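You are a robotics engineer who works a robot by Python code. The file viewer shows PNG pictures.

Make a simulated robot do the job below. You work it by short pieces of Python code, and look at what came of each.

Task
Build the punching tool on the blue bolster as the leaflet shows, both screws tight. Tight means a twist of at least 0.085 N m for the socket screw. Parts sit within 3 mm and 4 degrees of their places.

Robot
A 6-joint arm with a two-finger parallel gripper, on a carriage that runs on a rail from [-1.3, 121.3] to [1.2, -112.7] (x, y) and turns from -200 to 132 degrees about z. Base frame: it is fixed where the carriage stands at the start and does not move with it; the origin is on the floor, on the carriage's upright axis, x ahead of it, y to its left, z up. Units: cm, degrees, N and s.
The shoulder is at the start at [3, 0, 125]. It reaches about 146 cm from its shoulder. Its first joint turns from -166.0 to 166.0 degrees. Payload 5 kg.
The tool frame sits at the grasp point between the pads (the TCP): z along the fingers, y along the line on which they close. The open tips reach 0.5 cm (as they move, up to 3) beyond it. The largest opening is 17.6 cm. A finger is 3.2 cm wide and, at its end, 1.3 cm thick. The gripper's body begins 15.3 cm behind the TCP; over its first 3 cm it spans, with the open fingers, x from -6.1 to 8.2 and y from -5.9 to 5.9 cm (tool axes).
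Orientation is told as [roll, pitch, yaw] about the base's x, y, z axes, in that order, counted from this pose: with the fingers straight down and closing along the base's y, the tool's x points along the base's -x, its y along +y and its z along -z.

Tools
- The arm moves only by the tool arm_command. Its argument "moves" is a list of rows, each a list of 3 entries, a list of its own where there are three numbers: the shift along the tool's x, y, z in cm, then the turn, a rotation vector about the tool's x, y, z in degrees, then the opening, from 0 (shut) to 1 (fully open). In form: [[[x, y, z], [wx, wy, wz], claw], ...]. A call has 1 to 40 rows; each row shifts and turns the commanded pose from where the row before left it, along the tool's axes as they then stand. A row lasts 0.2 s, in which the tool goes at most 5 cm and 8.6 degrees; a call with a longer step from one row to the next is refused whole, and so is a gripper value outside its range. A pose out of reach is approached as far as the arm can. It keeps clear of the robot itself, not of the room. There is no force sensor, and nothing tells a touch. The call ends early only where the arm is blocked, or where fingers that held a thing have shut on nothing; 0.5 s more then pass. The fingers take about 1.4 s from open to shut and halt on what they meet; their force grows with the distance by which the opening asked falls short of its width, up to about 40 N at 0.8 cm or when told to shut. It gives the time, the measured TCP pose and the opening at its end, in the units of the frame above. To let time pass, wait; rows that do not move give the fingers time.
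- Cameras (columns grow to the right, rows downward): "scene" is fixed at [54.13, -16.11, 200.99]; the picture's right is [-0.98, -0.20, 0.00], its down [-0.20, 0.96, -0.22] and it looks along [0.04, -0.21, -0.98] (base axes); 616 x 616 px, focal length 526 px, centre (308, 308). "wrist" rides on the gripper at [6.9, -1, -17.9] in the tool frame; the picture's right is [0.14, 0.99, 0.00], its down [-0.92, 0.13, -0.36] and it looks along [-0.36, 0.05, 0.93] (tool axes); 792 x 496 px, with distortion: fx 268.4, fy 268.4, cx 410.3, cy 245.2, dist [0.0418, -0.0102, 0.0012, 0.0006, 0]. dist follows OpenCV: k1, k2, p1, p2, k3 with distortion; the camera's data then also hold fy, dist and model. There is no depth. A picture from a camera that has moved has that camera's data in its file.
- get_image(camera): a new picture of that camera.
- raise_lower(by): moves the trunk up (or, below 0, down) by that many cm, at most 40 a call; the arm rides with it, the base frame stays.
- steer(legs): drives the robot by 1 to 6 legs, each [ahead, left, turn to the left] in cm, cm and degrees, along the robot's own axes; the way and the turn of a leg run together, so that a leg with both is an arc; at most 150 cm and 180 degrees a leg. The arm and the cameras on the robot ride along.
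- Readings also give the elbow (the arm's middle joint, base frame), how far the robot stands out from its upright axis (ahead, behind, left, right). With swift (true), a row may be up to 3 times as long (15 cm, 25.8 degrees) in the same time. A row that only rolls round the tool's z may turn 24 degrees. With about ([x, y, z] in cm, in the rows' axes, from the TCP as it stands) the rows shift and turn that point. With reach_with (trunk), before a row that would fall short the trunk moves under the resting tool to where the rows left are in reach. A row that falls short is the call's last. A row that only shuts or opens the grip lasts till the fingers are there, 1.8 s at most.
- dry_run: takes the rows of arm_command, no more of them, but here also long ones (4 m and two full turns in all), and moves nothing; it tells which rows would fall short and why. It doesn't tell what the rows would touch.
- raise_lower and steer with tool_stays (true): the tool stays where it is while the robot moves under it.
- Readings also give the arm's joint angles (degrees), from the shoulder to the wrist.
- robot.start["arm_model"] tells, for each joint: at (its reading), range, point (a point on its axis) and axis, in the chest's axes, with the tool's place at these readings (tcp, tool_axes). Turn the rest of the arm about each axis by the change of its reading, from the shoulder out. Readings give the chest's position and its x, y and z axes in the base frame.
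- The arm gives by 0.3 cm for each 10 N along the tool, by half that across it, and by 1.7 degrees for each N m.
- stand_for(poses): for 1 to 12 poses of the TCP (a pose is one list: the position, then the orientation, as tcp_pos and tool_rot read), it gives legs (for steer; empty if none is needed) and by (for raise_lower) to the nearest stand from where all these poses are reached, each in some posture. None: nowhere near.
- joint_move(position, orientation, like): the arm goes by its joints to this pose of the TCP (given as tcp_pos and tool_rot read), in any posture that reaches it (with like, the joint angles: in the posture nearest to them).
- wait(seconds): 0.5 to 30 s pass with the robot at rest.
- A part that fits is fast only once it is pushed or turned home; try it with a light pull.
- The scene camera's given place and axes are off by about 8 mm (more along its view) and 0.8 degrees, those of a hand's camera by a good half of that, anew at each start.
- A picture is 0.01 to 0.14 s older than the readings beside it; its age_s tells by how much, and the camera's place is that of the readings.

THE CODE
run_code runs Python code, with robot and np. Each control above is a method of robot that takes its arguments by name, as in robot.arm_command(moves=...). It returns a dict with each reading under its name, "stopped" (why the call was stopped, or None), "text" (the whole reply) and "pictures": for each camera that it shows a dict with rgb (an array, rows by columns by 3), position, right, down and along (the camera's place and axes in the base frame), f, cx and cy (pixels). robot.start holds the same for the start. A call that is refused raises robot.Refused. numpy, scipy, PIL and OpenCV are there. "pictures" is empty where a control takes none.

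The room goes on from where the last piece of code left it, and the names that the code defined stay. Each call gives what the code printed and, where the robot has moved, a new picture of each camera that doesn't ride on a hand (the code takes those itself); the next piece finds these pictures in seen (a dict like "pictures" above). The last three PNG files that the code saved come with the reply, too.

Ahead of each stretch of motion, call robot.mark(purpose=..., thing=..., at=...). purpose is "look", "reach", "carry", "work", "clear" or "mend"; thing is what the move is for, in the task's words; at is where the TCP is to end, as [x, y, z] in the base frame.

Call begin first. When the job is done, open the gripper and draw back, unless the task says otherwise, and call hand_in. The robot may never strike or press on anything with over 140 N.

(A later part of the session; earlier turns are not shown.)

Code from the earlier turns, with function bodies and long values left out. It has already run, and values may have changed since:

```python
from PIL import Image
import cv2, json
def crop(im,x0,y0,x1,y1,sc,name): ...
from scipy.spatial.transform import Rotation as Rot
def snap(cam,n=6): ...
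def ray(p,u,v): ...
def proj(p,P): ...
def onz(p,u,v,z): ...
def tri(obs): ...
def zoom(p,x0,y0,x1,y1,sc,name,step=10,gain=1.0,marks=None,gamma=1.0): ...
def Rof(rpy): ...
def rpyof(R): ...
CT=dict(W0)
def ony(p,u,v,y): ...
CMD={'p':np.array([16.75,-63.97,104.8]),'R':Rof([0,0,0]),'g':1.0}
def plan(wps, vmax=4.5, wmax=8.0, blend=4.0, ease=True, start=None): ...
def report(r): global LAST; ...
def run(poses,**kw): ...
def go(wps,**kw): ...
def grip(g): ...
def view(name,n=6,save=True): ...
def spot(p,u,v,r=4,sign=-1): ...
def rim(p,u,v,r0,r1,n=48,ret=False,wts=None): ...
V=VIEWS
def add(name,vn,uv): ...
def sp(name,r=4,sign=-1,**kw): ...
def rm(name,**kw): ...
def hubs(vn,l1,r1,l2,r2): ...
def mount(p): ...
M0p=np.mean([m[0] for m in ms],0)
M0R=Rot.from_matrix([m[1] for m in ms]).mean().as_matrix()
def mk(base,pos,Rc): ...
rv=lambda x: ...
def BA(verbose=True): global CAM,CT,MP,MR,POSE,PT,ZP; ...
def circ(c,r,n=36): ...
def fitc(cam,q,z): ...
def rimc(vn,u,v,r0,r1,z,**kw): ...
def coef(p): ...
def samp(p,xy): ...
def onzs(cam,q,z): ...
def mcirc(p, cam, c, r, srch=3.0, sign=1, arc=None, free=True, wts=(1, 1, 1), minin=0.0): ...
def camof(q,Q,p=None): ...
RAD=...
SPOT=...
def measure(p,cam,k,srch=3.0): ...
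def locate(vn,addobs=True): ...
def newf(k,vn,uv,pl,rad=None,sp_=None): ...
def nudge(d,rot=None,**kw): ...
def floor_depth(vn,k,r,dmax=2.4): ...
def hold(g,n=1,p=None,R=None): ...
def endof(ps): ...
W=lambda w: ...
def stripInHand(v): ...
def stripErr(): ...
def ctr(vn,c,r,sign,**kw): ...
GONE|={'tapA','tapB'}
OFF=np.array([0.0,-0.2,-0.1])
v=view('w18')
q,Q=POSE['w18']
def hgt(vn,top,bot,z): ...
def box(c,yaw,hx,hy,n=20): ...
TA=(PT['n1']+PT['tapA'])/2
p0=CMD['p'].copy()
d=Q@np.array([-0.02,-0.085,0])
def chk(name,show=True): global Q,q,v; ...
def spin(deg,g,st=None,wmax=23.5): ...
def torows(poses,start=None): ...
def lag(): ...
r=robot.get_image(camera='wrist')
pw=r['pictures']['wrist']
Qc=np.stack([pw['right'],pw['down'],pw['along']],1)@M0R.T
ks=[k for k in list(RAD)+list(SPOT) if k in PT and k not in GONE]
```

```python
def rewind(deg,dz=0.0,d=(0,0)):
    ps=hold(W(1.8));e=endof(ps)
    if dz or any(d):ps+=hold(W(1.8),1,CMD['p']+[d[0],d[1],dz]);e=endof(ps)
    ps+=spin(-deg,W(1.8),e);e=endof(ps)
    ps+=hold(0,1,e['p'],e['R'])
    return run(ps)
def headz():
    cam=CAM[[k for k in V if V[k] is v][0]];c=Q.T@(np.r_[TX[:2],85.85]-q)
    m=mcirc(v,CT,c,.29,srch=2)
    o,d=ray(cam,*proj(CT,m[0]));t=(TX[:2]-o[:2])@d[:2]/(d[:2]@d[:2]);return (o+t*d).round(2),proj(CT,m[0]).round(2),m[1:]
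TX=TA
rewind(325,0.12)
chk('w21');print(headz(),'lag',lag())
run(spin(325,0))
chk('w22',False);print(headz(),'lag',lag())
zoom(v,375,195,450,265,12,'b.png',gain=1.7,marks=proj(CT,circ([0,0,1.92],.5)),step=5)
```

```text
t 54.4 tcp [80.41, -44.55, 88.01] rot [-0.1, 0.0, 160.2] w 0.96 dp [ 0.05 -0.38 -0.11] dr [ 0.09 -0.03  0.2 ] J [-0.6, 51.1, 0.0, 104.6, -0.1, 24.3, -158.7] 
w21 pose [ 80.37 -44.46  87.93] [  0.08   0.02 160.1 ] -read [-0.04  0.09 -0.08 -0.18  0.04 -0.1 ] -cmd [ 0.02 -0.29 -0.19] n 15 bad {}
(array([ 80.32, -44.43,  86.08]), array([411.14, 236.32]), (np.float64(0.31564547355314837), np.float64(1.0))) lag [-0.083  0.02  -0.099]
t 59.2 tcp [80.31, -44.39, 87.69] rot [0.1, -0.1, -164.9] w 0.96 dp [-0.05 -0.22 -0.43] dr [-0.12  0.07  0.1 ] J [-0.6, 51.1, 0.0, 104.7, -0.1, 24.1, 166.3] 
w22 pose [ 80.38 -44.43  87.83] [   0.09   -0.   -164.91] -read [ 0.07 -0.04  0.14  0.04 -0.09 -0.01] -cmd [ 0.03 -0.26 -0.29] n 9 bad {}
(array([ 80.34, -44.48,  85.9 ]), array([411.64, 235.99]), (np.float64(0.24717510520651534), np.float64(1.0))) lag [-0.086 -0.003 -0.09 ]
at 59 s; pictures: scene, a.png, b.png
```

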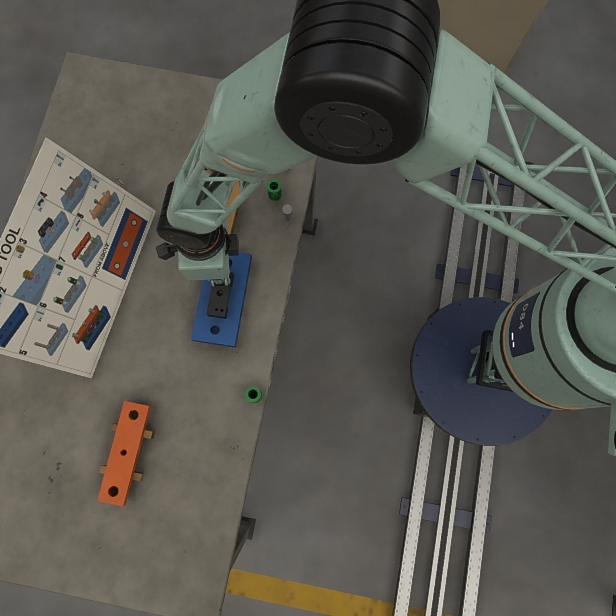

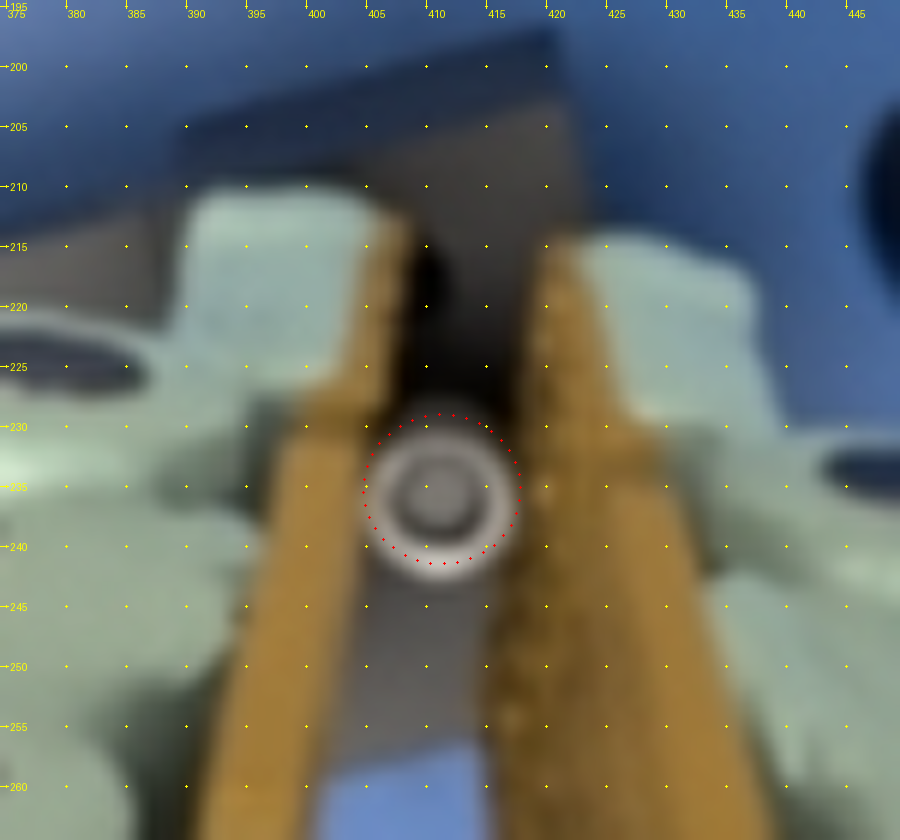

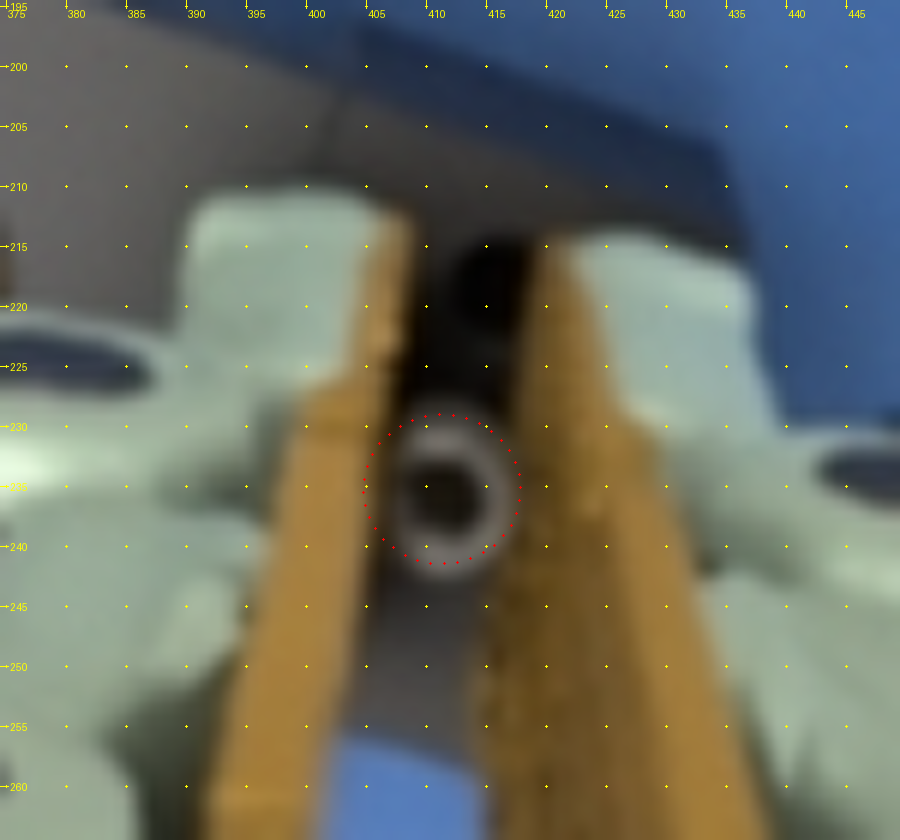

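```python
def stroke(tag,dz=0.0,deg=325):
    rewind(deg,dz)
    chk(tag+'a');z0=q[2];print('   ',headz(),'lag',lag())
    run(spin(deg,0))
    chk(tag+'b',False);print('   ',headz(),'lag',lag(),'DRAW',round(z0-q[2],3))
    zoom(v,375,195,450,265,12,'b.png',gain=1.7,marks=proj(CT,circ([0,0,1.92],.5)),step=5)
stroke('w23');stroke('w24')
```

```text
t 65.1 tcp [80.3, -44.39, 88.0] rot [0.2, 0.0, 159.9] w 0.96 dp [-0.06 -0.22 -0.12] dr [-0.19  0.07 -0.1 ] J [-0.6, 51.0, 0.0, 104.6, -0.4, 24.3, -158.1] 
w23a pose [ 80.41 -44.45  88.04] [  0.25   0.1  159.9 ] -read [ 0.11 -0.06  0.04 -0.08 -0.08  0.  ] -cmd [ 0.05 -0.28 -0.08] n 16 bad {'n2': 1.0}
    (array([ 80.32, -44.42,  86.  ]), array([411.06, 235.95]), (np.float64(0.3089501190622569), np.float64(1.0))) lag [-0.25   0.101  0.096]
t 69.4 tcp [80.42, -44.39, 87.98] rot [0.1, 0.1, -165.1] w 0.96 dp [ 0.06 -0.22 -0.14] dr [-0.07 -0.12 -0.1 ] J [-0.6, 51.1, 0.0, 104.6, -0.1, 24.2, 166.5] 
w23b pose [ 80.42 -44.42  87.94] [   0.08    0.05 -165.05] -read [-0.   -0.03 -0.04  0.    0.06  0.05] -cmd [ 0.06 -0.25 -0.18] n 10 bad {}
    (array([ 80.3 , -44.38,  85.77]), array([410.25, 235.38]), (np.float64(0.32586317551189115), np.float64(0.8))) lag [-0.083  0.047  0.047] DRAW 0.098
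t 74.8 tcp [80.41, -44.41, 87.96] rot [0.1, 0.0, 159.8] w 0.96 dp [ 0.05 -0.24 -0.16] dr [-0.09  0.03 -0.2 ] J [-0.6, 51.1, 0.0, 104.5, -0.2, 24.4, -158.4] 
w24a pose [ 80.39 -44.45  87.93] [  0.2   -0.03 159.91] -read [-0.02 -0.04 -0.03 -0.08  0.06  0.11] -cmd [ 0.04 -0.28 -0.19] n 16 bad {'n2': 1.1}
    (array([ 80.32, -44.42,  85.9 ]), array([411.12, 235.74]), (np.float64(0.31415248593833917), np.float64(0.85))) lag [-0.198 -0.026  0.085]
t 79.0 tcp [80.31, -44.28, 87.82] rot [0.4, -0.1, -165.5] w 0.96 dp [-0.05 -0.11 -0.3 ] dr [-0.41 -0.01 -0.5 ] J [-0.8, 51.1, 0.0, 104.7, -1.1, 24.2, 168.1] 
w24b pose [ 80.38 -44.41  87.84] [   0.5     0.13 -164.86] -read [ 0.07 -0.13  0.02 -0.04 -0.25  0.64] -cmd [ 0.02 -0.24 -0.28] n 9 bad {}
    (array([ 80.3 , -44.38,  85.68]), array([410.36, 235.1 ]), (np.float64(0.2872990294307488), np.float64(0.725))) lag [-0.498  0.132 -0.14 ] DRAW 0.09
at 79 s; pictures: scene, a.png, b.png
```

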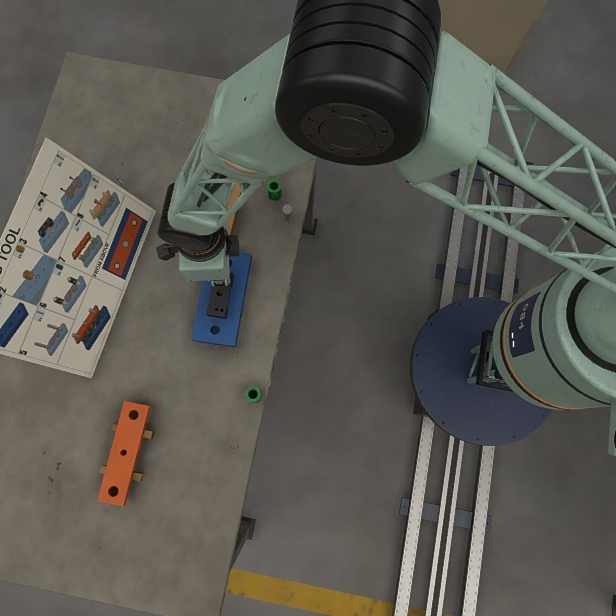

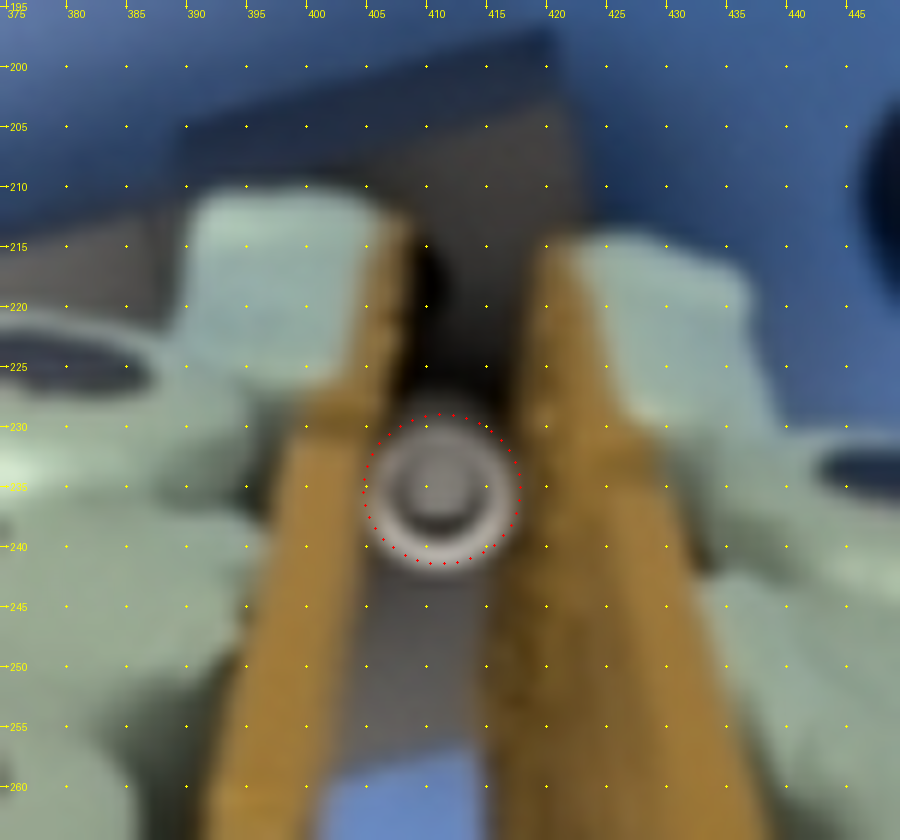

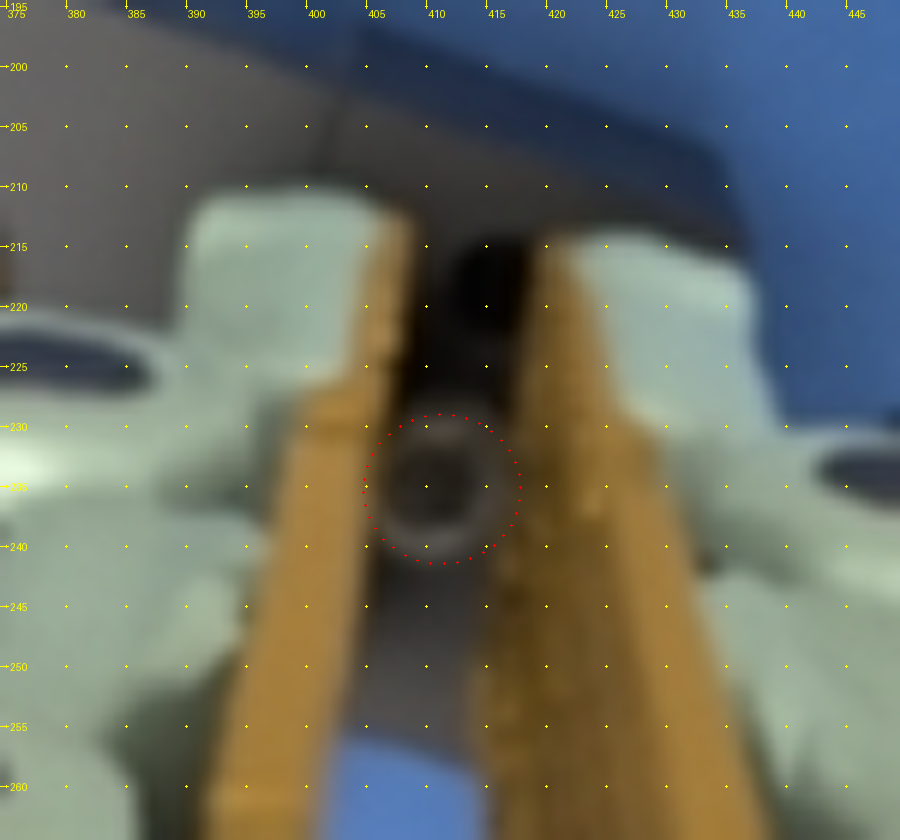

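```python
stroke('w25')
```

```text
t 84.6 tcp [80.34, -44.55, 87.9] rot [0.2, 0.0, 159.9] w 0.96 dp [-0.02 -0.38 -0.22] dr [-0.19  0.07 -0.1 ] J [-0.7, 51.1, 0.0, 104.6, -0.5, 24.3, -158.0] 
w25a pose [ 80.36 -44.44  87.91] [  0.28   0.04 159.9 ] -read [ 0.02  0.11  0.01 -0.09 -0.01 -0.  ] -cmd [ 0.   -0.27 -0.21] n 16 bad {'n2': 1.0}
    (array([ 80.32, -44.43,  85.85]), array([411.19, 235.21]), (np.float64(0.29162828109371225), np.float64(1.0))) lag [-0.277  0.038  0.103]
t 89.4 tcp [80.28, -44.37, 87.79] rot [0.1, 0.0, -165.0] w 0.93 dp [-0.08 -0.2  -0.33] dr [-0.1  -0.03  0.  ] J [-0.6, 51.2, 0.0, 104.6, -0.2, 24.2, 166.5] 
w25b pose [ 80.37 -44.42  87.85] [   0.1     0.04 -164.98] -read [ 0.09 -0.05  0.06  0.01 -0.04  0.02] -cmd [ 0.01 -0.25 -0.27] n 9 bad {}
    (array([ 80.34, -44.47,  85.59]), array([411.78, 234.48]), (np.float64(0.24177363162179752), np.float64(0.85))) lag [-0.101  0.039 -0.023] DRAW 0.061
at 89 s; pictures: scene, a.png, b.png
```

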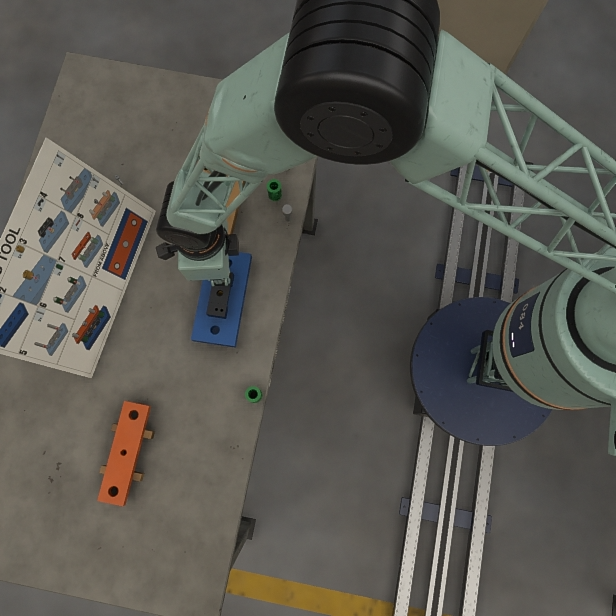

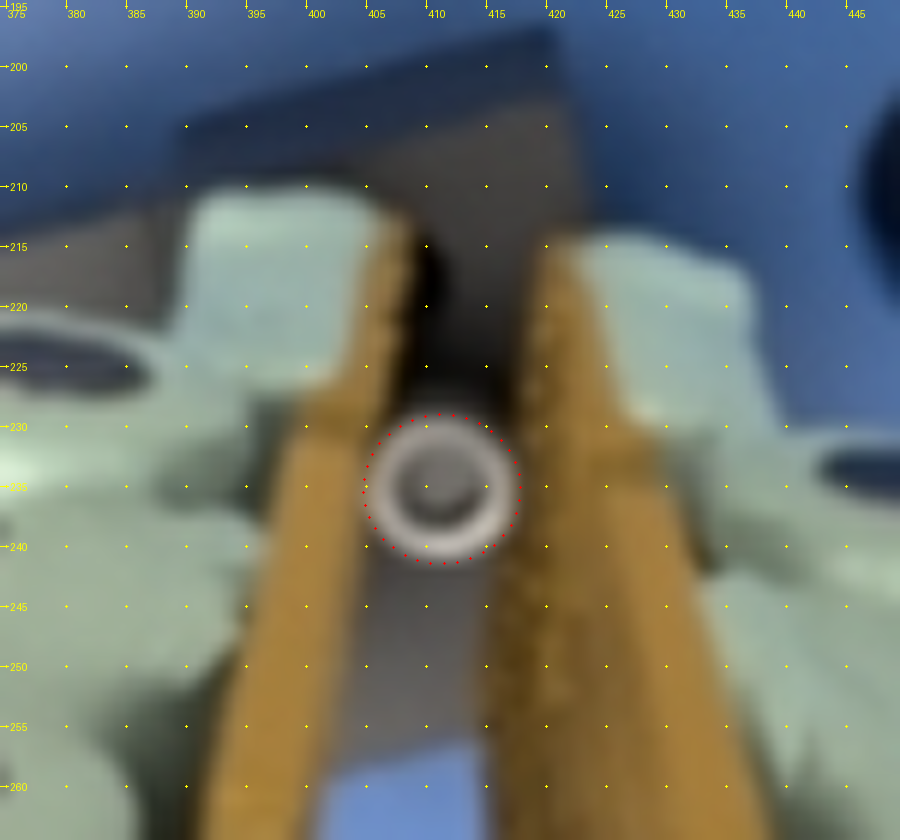

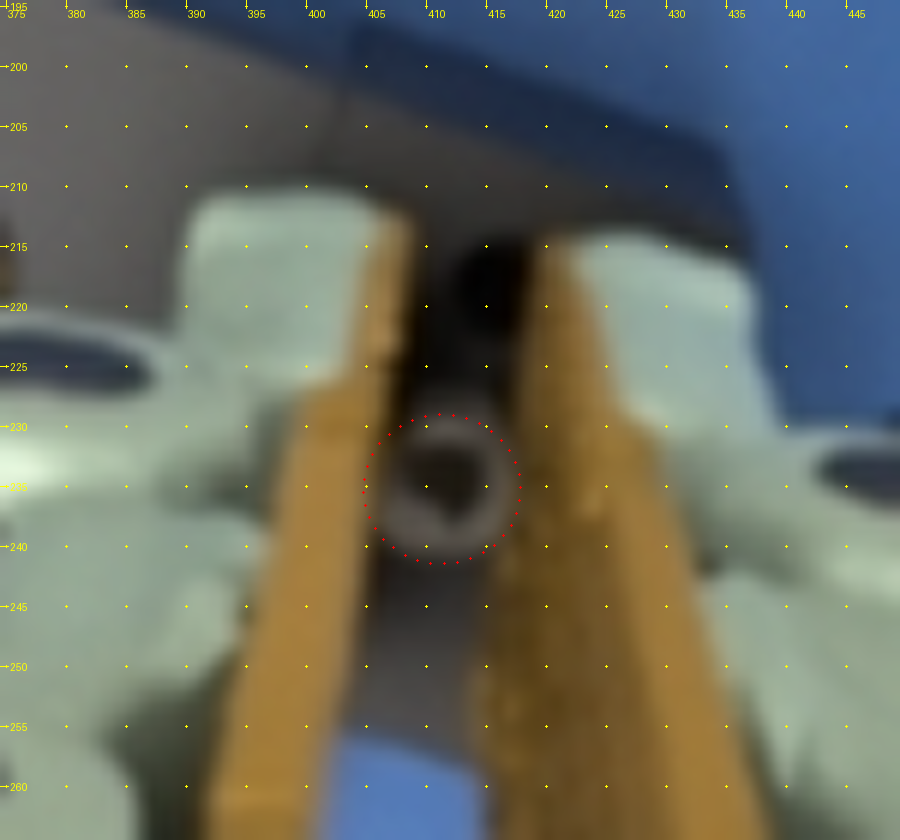

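```python
stroke('w26',dz=0.06)
def strip(names,fn,gain=2.5):
    ims=[]
    for n in names:
        c=V[n]['rgb'][223:248,399:424].astype(np.float32);c=c/np.percentile(c,99)*255
        ims.append(np.clip(cv2.resize(c,None,fx=10,fy=10,interpolation=cv2.INTER_CUBIC),0,255).astype(np.uint8))
    return np.hstack(ims)
Image.fromarray(np.vstack([strip(['w19','w21','w23a','w24a','w25a','w26a'],0),strip(['w20','w22','w23b','w24b','w25b','w26b'],0)])).save('c.png')
```

```text
t 96.0 tcp [80.36, -44.39, 88.06] rot [0.1, -0.2, 159.9] w 0.84 dp [ 0.   -0.22 -0.12] dr [-0.03  0.22 -0.1 ] J [-0.6, 51.1, 0.0, 104.5, -0.2, 24.5, -158.4] 
w26a pose [ 80.39 -44.45  88.04] [  0.15  -0.   159.86] -read [ 0.03 -0.06 -0.02 -0.12 -0.17 -0.04] -cmd [ 0.03 -0.28 -0.14] n 15 bad {}
    (array([ 80.32, -44.42,  85.76]), array([411.08, 234.65]), (np.float64(0.2941065023961922), np.float64(1.0))) lag [-0.154 -0.001  0.137]
t 100.3 tcp [80.36, -44.37, 88.03] rot [0.1, -0.3, -165.3] w 0.92 dp [ 0.   -0.2  -0.15] dr [-0.17  0.26 -0.3 ] J [-0.6, 51.1, 0.0, 104.5, -0.3, 24.5, 167.1] 
w26b pose [ 80.39 -44.42  88.01] [   0.09    0.11 -165.16] -read [ 0.03 -0.05 -0.02  0.12 -0.39  0.14] -cmd [ 0.04 -0.25 -0.17] n 8 bad {}
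    (array([ 80.33, -44.46,  85.56]), array([411.51, 234.02]), (np.float64(0.242247166958134), np.float64(0.875))) lag [-0.088  0.108  0.16 ] DRAW 0.034
at 100 s; pictures: scene, a.png, b.png, c.png
```

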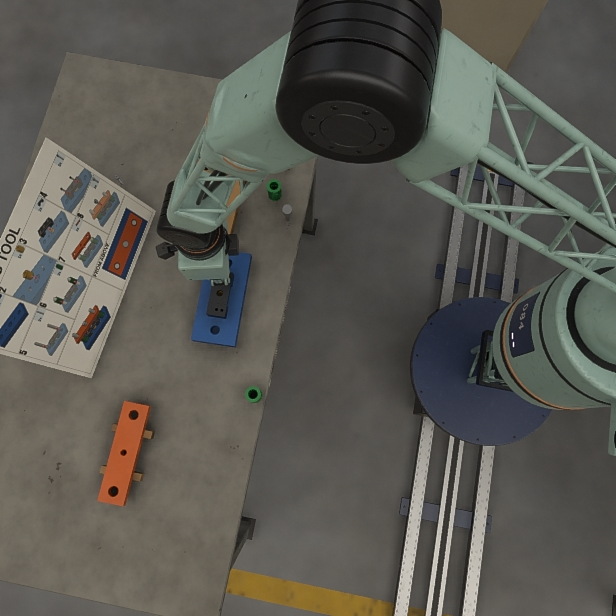

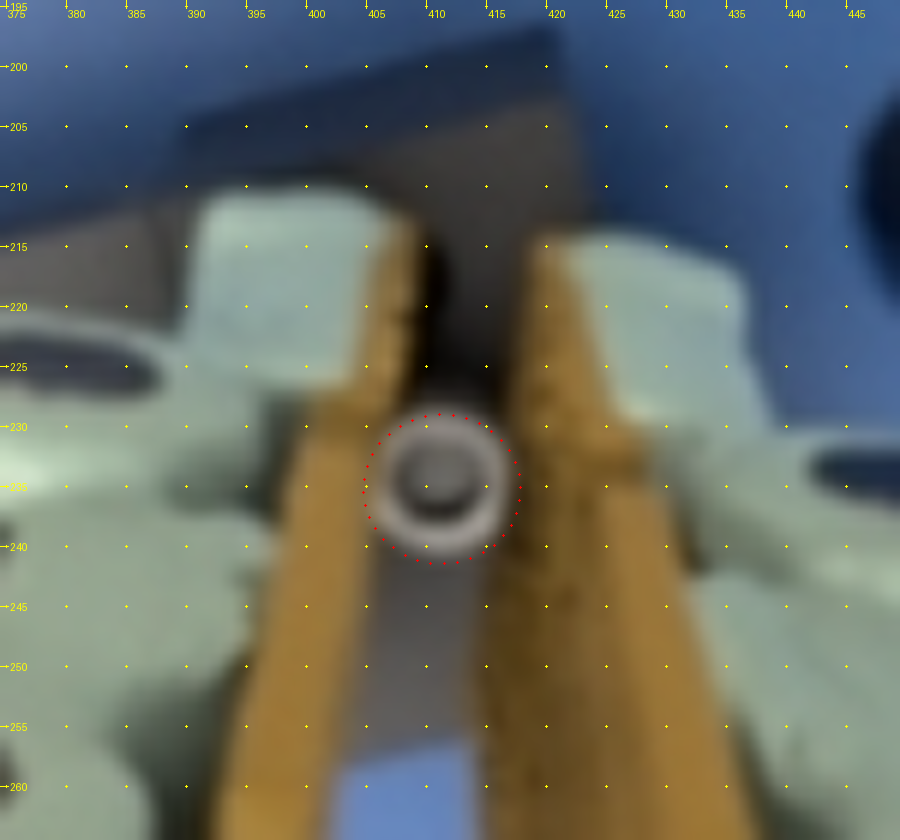

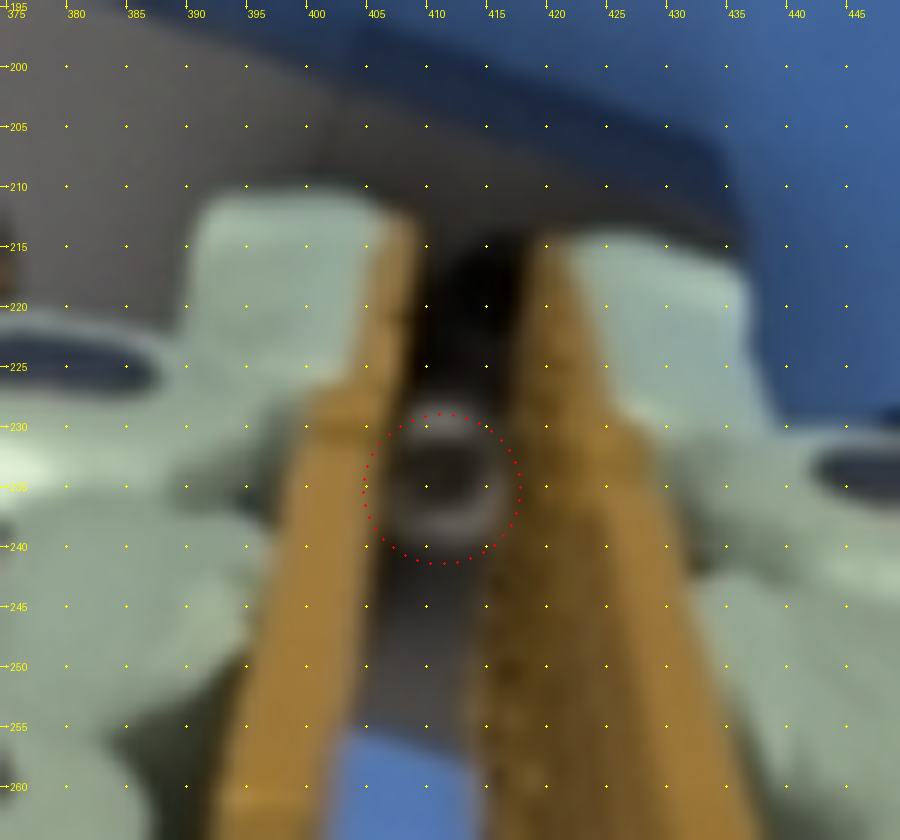

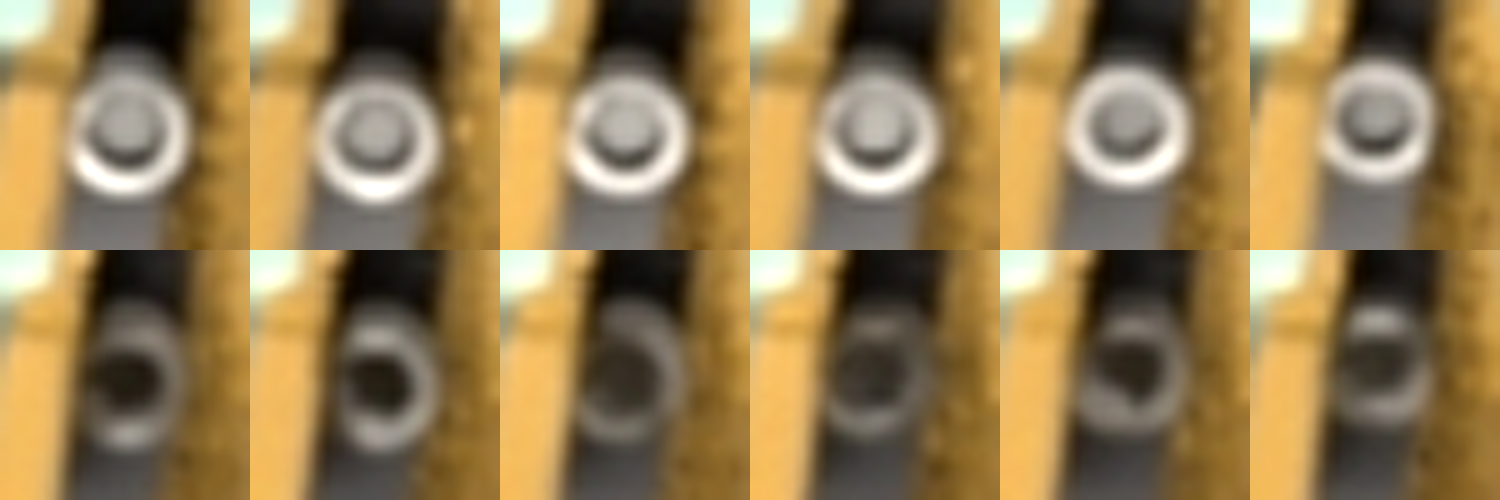

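```python
rewind(145,-0.3)
chk('w27a');z0=q[2];print('   ',headz(),'lag',lag())
```

```text
t 104.1 tcp [80.45, -44.35, 87.89] rot [0.0, 0.0, -19.8] w 0.98 dp [ 0.09 -0.18  0.01] dr [0.  0.  0.2] J [-0.6, 51.2, 0.0, 104.5, 0.0, 24.4, 21.2] 
w27a pose [ 80.25 -44.39  87.84] [  0.04   0.09 -19.9 ] -read [-0.2  -0.04 -0.05  0.07  0.07 -0.1 ] -cmd [-0.11 -0.22 -0.04] n 12 bad {}
    (array([ 80.32, -44.41,  85.52]), array([411.33, 234.64]), (np.float64(0.25133101825982057), np.float64(0.75))) lag [-0.043  0.094 -0.096]
at 104 s; pictures: scene, a.png
```

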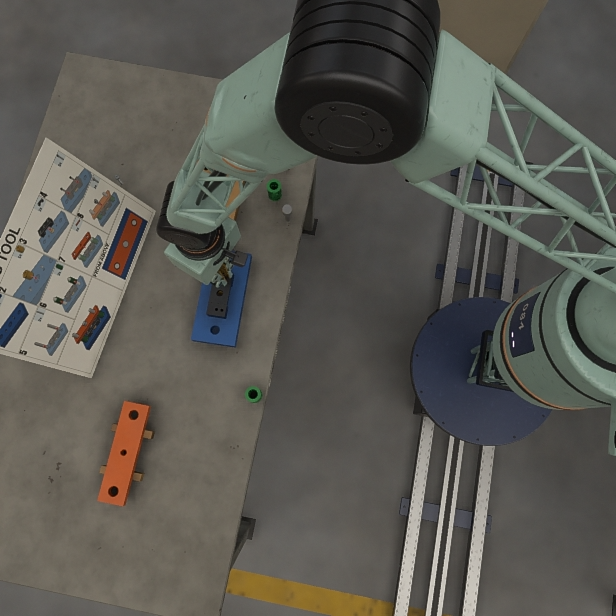

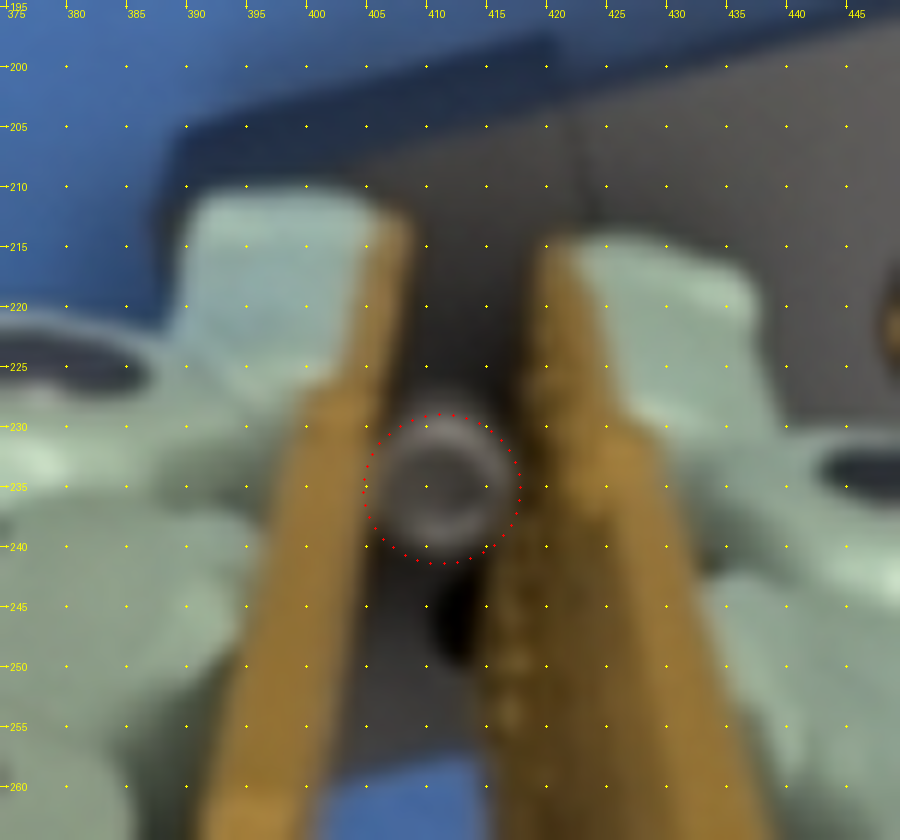

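```python
run(spin(145,0,wmax=16))
chk('w27b');print('   ',headz(),'lag',lag(),'DRAW',z0-q[2])
Image.fromarray(strip(['w22','w23b','w24b','w25b','w26b','w27b'],0)).save('c.png')
```

```text
t 106.7 tcp [80.47, -44.42, 88.0] rot [0.2, 0.3, -164.8] w 0.9 dp [ 0.11 -0.25  0.12] dr [-0.11 -0.34  0.2 ] J [-0.7, 51.1, 0.0, 104.8, -0.6, 23.7, 166.8] 
w27b pose [ 80.4  -44.4   87.95] [   0.39    0.28 -164.57] -read [-0.07  0.02 -0.05 -0.19 -0.03  0.23] -cmd [ 0.04 -0.23  0.07] n 9 bad {}
    (array([ 80.35, -44.49,  85.55]), array([411.87, 234.39]), (np.float64(0.242613506989865), np.float64(0.725))) lag [-0.385  0.278 -0.429] DRAW -0.10915721114821508
at 107 s; pictures: scene, a.png, c.png
```

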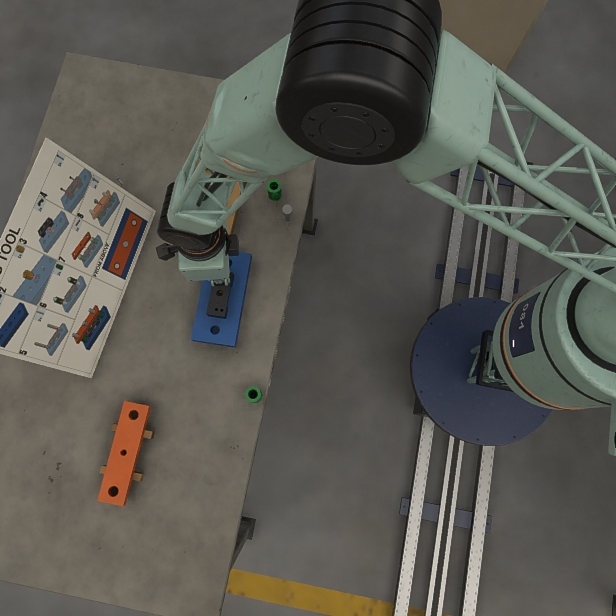

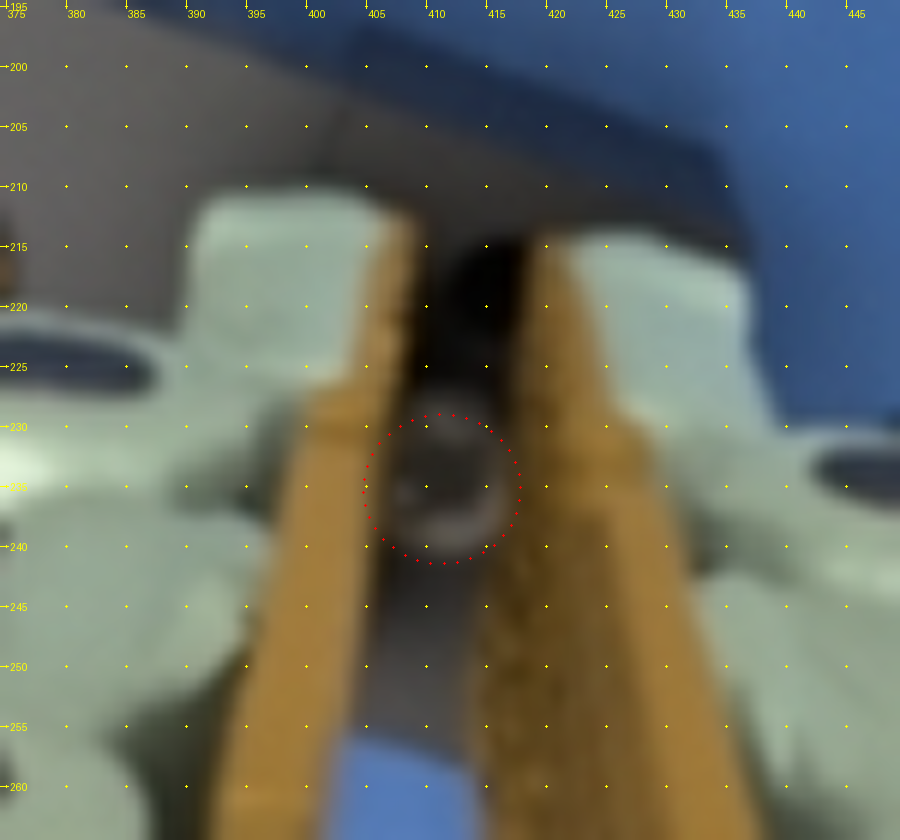

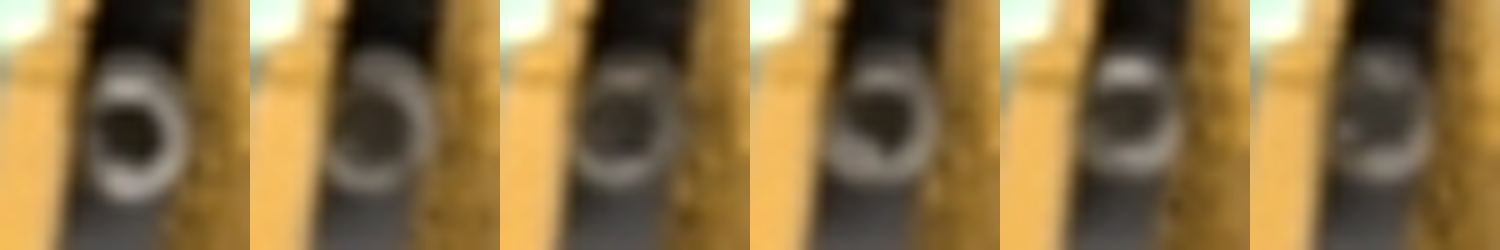

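```python
chk('w27c',False);print(lag())
grip(W(1.8))
chk('w28');print('   ',headz(),'lag',lag())
```

```text
w27c pose [ 80.4  -44.4   87.95] [   0.39    0.27 -164.57] -read [-0.07  0.02 -0.05 -0.19 -0.02  0.23] -cmd [ 0.04 -0.24  0.07] n 9 bad {}
[-0.385  0.273 -0.427]
t 107.4 tcp [80.41, -44.29, 87.97] rot [0.2, 0.0, -164.8] w 1.77 dp [ 0.05 -0.12  0.09] dr [-0.19 -0.05  0.2 ] J [-0.7, 51.1, 0.0, 104.6, -0.6, 24.2, 166.8] 
w28 pose [ 80.37 -44.3   87.93] [   0.3     0.07 -164.8 ] -read [-0.04 -0.01 -0.04 -0.08 -0.09 -0.  ] -cmd [ 0.02 -0.13  0.05] n 10 bad {}
    (array([ 80.32, -44.44,  85.64]), array([412.58, 235.02]), (np.float64(0.2914243256772705), np.float64(1.0))) lag [-0.304  0.07  -0.196]
at 107 s; pictures: scene, a.png
```

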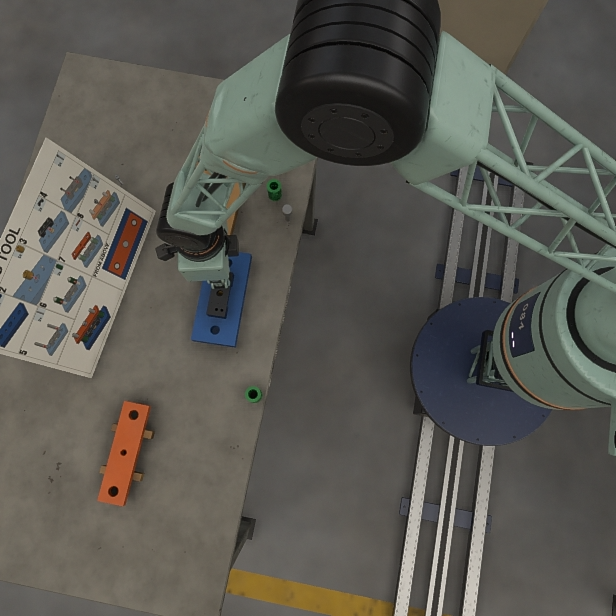

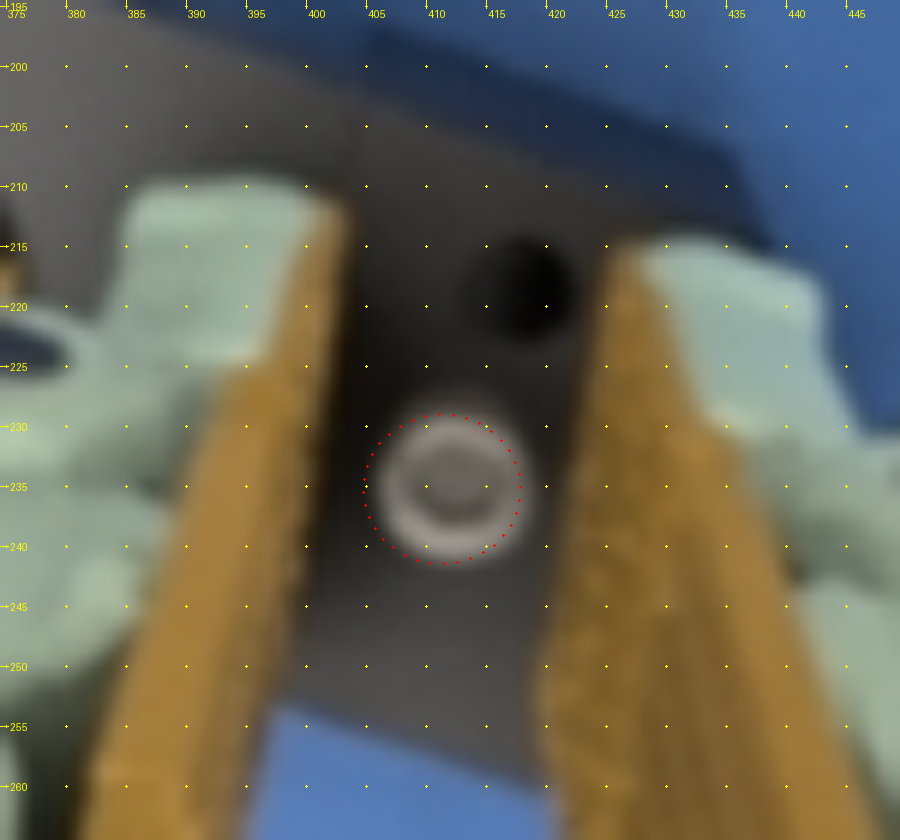

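```python
LA,e=tri([(CAM['sc'],155.5,211),(CAM['w1'],288,349),(CAM['w2'],82.5,322.5),(CAM['w20b'],698,39)]);print(LA,e)
LB,e=tri([(CAM['sc'],91.5,377.5),(CAM['w1'],510,389.5),(CAM['w2'],373,371.5),(CAM['w11'],630,264)]);print(LB,e)
o,d=ray(CAM['sc'],46,137.5);ax=(LB-LA)/np.linalg.norm(LB-LA);LC=o+d*((LA-o)@ax)/(d@ax);print(LC,np.linalg.norm(LC-LA),np.linalg.norm(LB-LA))
print('pil tops',tri([(CAM['sc'],189.8,174.4),(CAM['w5'],20.5,369.5)]),tri([(CAM['sc'],183.2,199.3),(CAM['w5'],117,380)]))
print('screw2',onz(CAM['sc'],116.3,176,83.72),onz(CAM['sc'],122,183,80.05),onz(CAM['w8'],220,383,80.1))
def boxpts(x0,x1,y0,y1,z0,z1,s=1.):
    g=np.meshgrid(*[np.linspace(a,b,max(2,int(abs(b-a)/s)+1)) for a,b in((x0,x1),(y0,y1),(z0,z1))]);return np.stack([k.ravel() for k in g],1)
def gripper_pts(w):
    P=[]
    for sg in(1,-1):
        P+=[boxpts(-1.6,1.6,sg*w/2,sg*(w/2+1.5),-.5,2.9),boxpts(-1.8,1.8,sg*w/2,sg*(w/2+3.1),-8,-.5)]
        for t in np.linspace(0,1,8):y=(w/2+1.85)*(1-t)+4.45*t;z=-6.8-8.8*t;P.append(boxpts(-1.8,1.8,sg*(y-1.5),sg*(y+1.5),z,z-.5))
    P+=[boxpts(-6.1,8.2,-5.9,5.9,-15.3,-19),boxpts(-7.5,10,-7.5,7.5,-19,-30,1.5)]
    return np.vstack(P)
from scipy.spatial import cKDTree
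uu,vv=np.meshgrid(np.linspace(0,1,85),np.linspace(0,1,60));LEAF=LA+uu.reshape(-1,1)*(LB-LA)+vv.reshape(-1,1)*(LC-LA)
LEAFS=np.vstack([LEAF]+[np.c_[LEAF[::5,:2],80+(LEAF[::5,2]-80)*t] for t in np.linspace(0,1,25)])
KD=cKDTree(LEAFS);GP=gripper_pts(2.0);S2=np.array([111.4,-63.92,83.72])
for yaw in(30,45,60,75,90):
    o=[]
    for tl in(0,8,12,15,20):
        R=Rof([0,0,yaw])@rv([0,-tl,0]);p=S2-R@[0,0,1.9];o.append(KD.query(GP@R.T+p)[0].min())
    print(yaw,np.round(o,1),R[:,2])
```

```text
[100.974 -58.189  80.745] [0.03, 0.05, 0.03, 0.06]
[104.509 -16.546  80.573] [0.07, 0.07, 0.06, 0.07]
[115.768 -59.337 106.888] 30.060450865828198 41.794039731461375
pil tops (array([ 91.221, -63.833,  92.749]), [0.0, 0.0]) (array([ 91.129, -57.785,  92.802]), [0.01, 0.01])
screw2 [111.392 -63.886  83.72 ] [111.285 -63.892  80.05 ] [101.741 -58.715  80.1  ]
30 [0.1 0.3 0.8 0.9 1. ] [ 0.296  0.171 -0.94 ]
45 [0.1 0.7 1.3 1.4 1.6] [ 0.242  0.242 -0.94 ]
60 [0.1 1.2 2.  2.1 2.2] [ 0.171  0.296 -0.94 ]
75 [0.2 1.  2.5 2.7 2.6] [ 0.089  0.33  -0.94 ]
90 [0.2 0.3 1.6 2.8 2.9] [ 0.     0.342 -0.94 ]
at 107 s; pictures: none, as the robot has not moved
```

```python
PIL=[np.array([91.22,-63.83,92.78]),np.array([91.13,-57.8,92.78])]
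def cyl(c,r,z0,z1): return np.vstack([circ([c[0],c[1],z],r,12) for z in np.arange(z0,z1+.01,.5)])
KP=cKDTree(np.vstack([cyl(c,1,82.8,92.8) for c in PIL]))
def clear(ps,extra=None,kds=None):
    out=[]
    for kd in kds or (KD,KP):
        m=[]
        for p,R,g in ps:
            G=gripper_pts(max(1,g*17.6));G=G if extra is None else np.vstack([G,extra]);m.append(kd.query(G@R.T+p,distance_upper_bound=10)[0].min())
        out.append((round(min(m),1),int(np.argmin(m))))
    return out,len(ps)
R2=Rof([0,0,78])@rv([0,-14,0]);S2=np.array([111.35,-63.89,83.72]);G2=S2-R2@[0,0,1.85];print(G2)
p0=CMD['p'].copy()
ps=plan([(p0+[0,0,2.5],None,W(2.2)),([84,-48,97.5],[0,0,-110]),([100,-65,98.5],Rof([0,0,25])@rv([0,-8,0])),(G2-R2[:,2]*7-OFF+[-1,0,0],R2),(G2+[0,0,2.6]-OFF,R2)],vmax=2.5,wmax=8.5,blend=2.5)
print(clear(ps))
print(robot.dry_run(moves=torows(ps[1::2]+[(G2,R2,.1)]))['text'])
```

```text
[111.257 -64.328  85.515]
([(np.float64(2.6), 33), (np.float64(2.1), 16)], 34)
every row is in reach
at 107 s; pictures: scene
```

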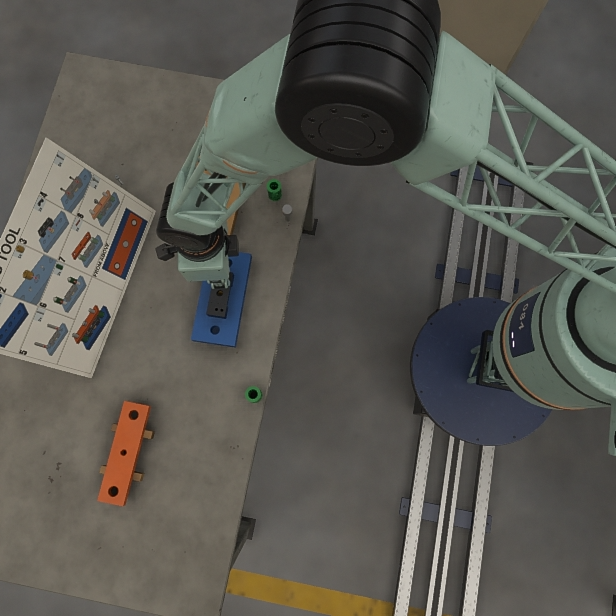

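```python
robot.mark(purpose='reach',thing='second socket screw',at=G2.tolist())
ps=plan([(p0+[0,0,2.5],None,W(2.2)),([84,-48,98],[0,0,-110]),([101,-66,98.5],Rof([0,0,35])@rv([0,-8,0]))],vmax=2.5,wmax=8.5,blend=2.5)
print(clear(ps));run(ps)
v=view('w29');q,Q=locate('w29')
u=proj(CAM['w29'],S2).astype(int);print(u)
zoom(v,u[0]-50,u[1]-50,u[0]+50,u[1]+30,10,'a.png',gain=1.4,marks=np.vstack([proj(CAM['w29'],circ(S2,.5)),proj(CAM['w29'],circ(S2-[0,0,3.69],.3))]))
```

```text
([(np.float64(8.3), 25), (np.float64(2.4), 17)], 27)
t 113.2 tcp [101.05, -66.11, 98.35] rot [0.0, -7.6, 35.2] w 2.13 dp [ 0.05 -0.11 -0.15] dr [-0.23  0.33  0.2 ] J [14.3, 56.7, 0.0, 71.4, 7.9, 47.2, -53.9] 
w29 pose [100.85 -66.24  98.39] [ 0.18 -7.53 34.83] -read [-0.2  -0.13  0.04  0.1   0.16 -0.35] -cmd [-0.15 -0.24 -0.11] n 16 bad {}
[373 252]
at 113 s; pictures: scene, w29.png, a.png
```

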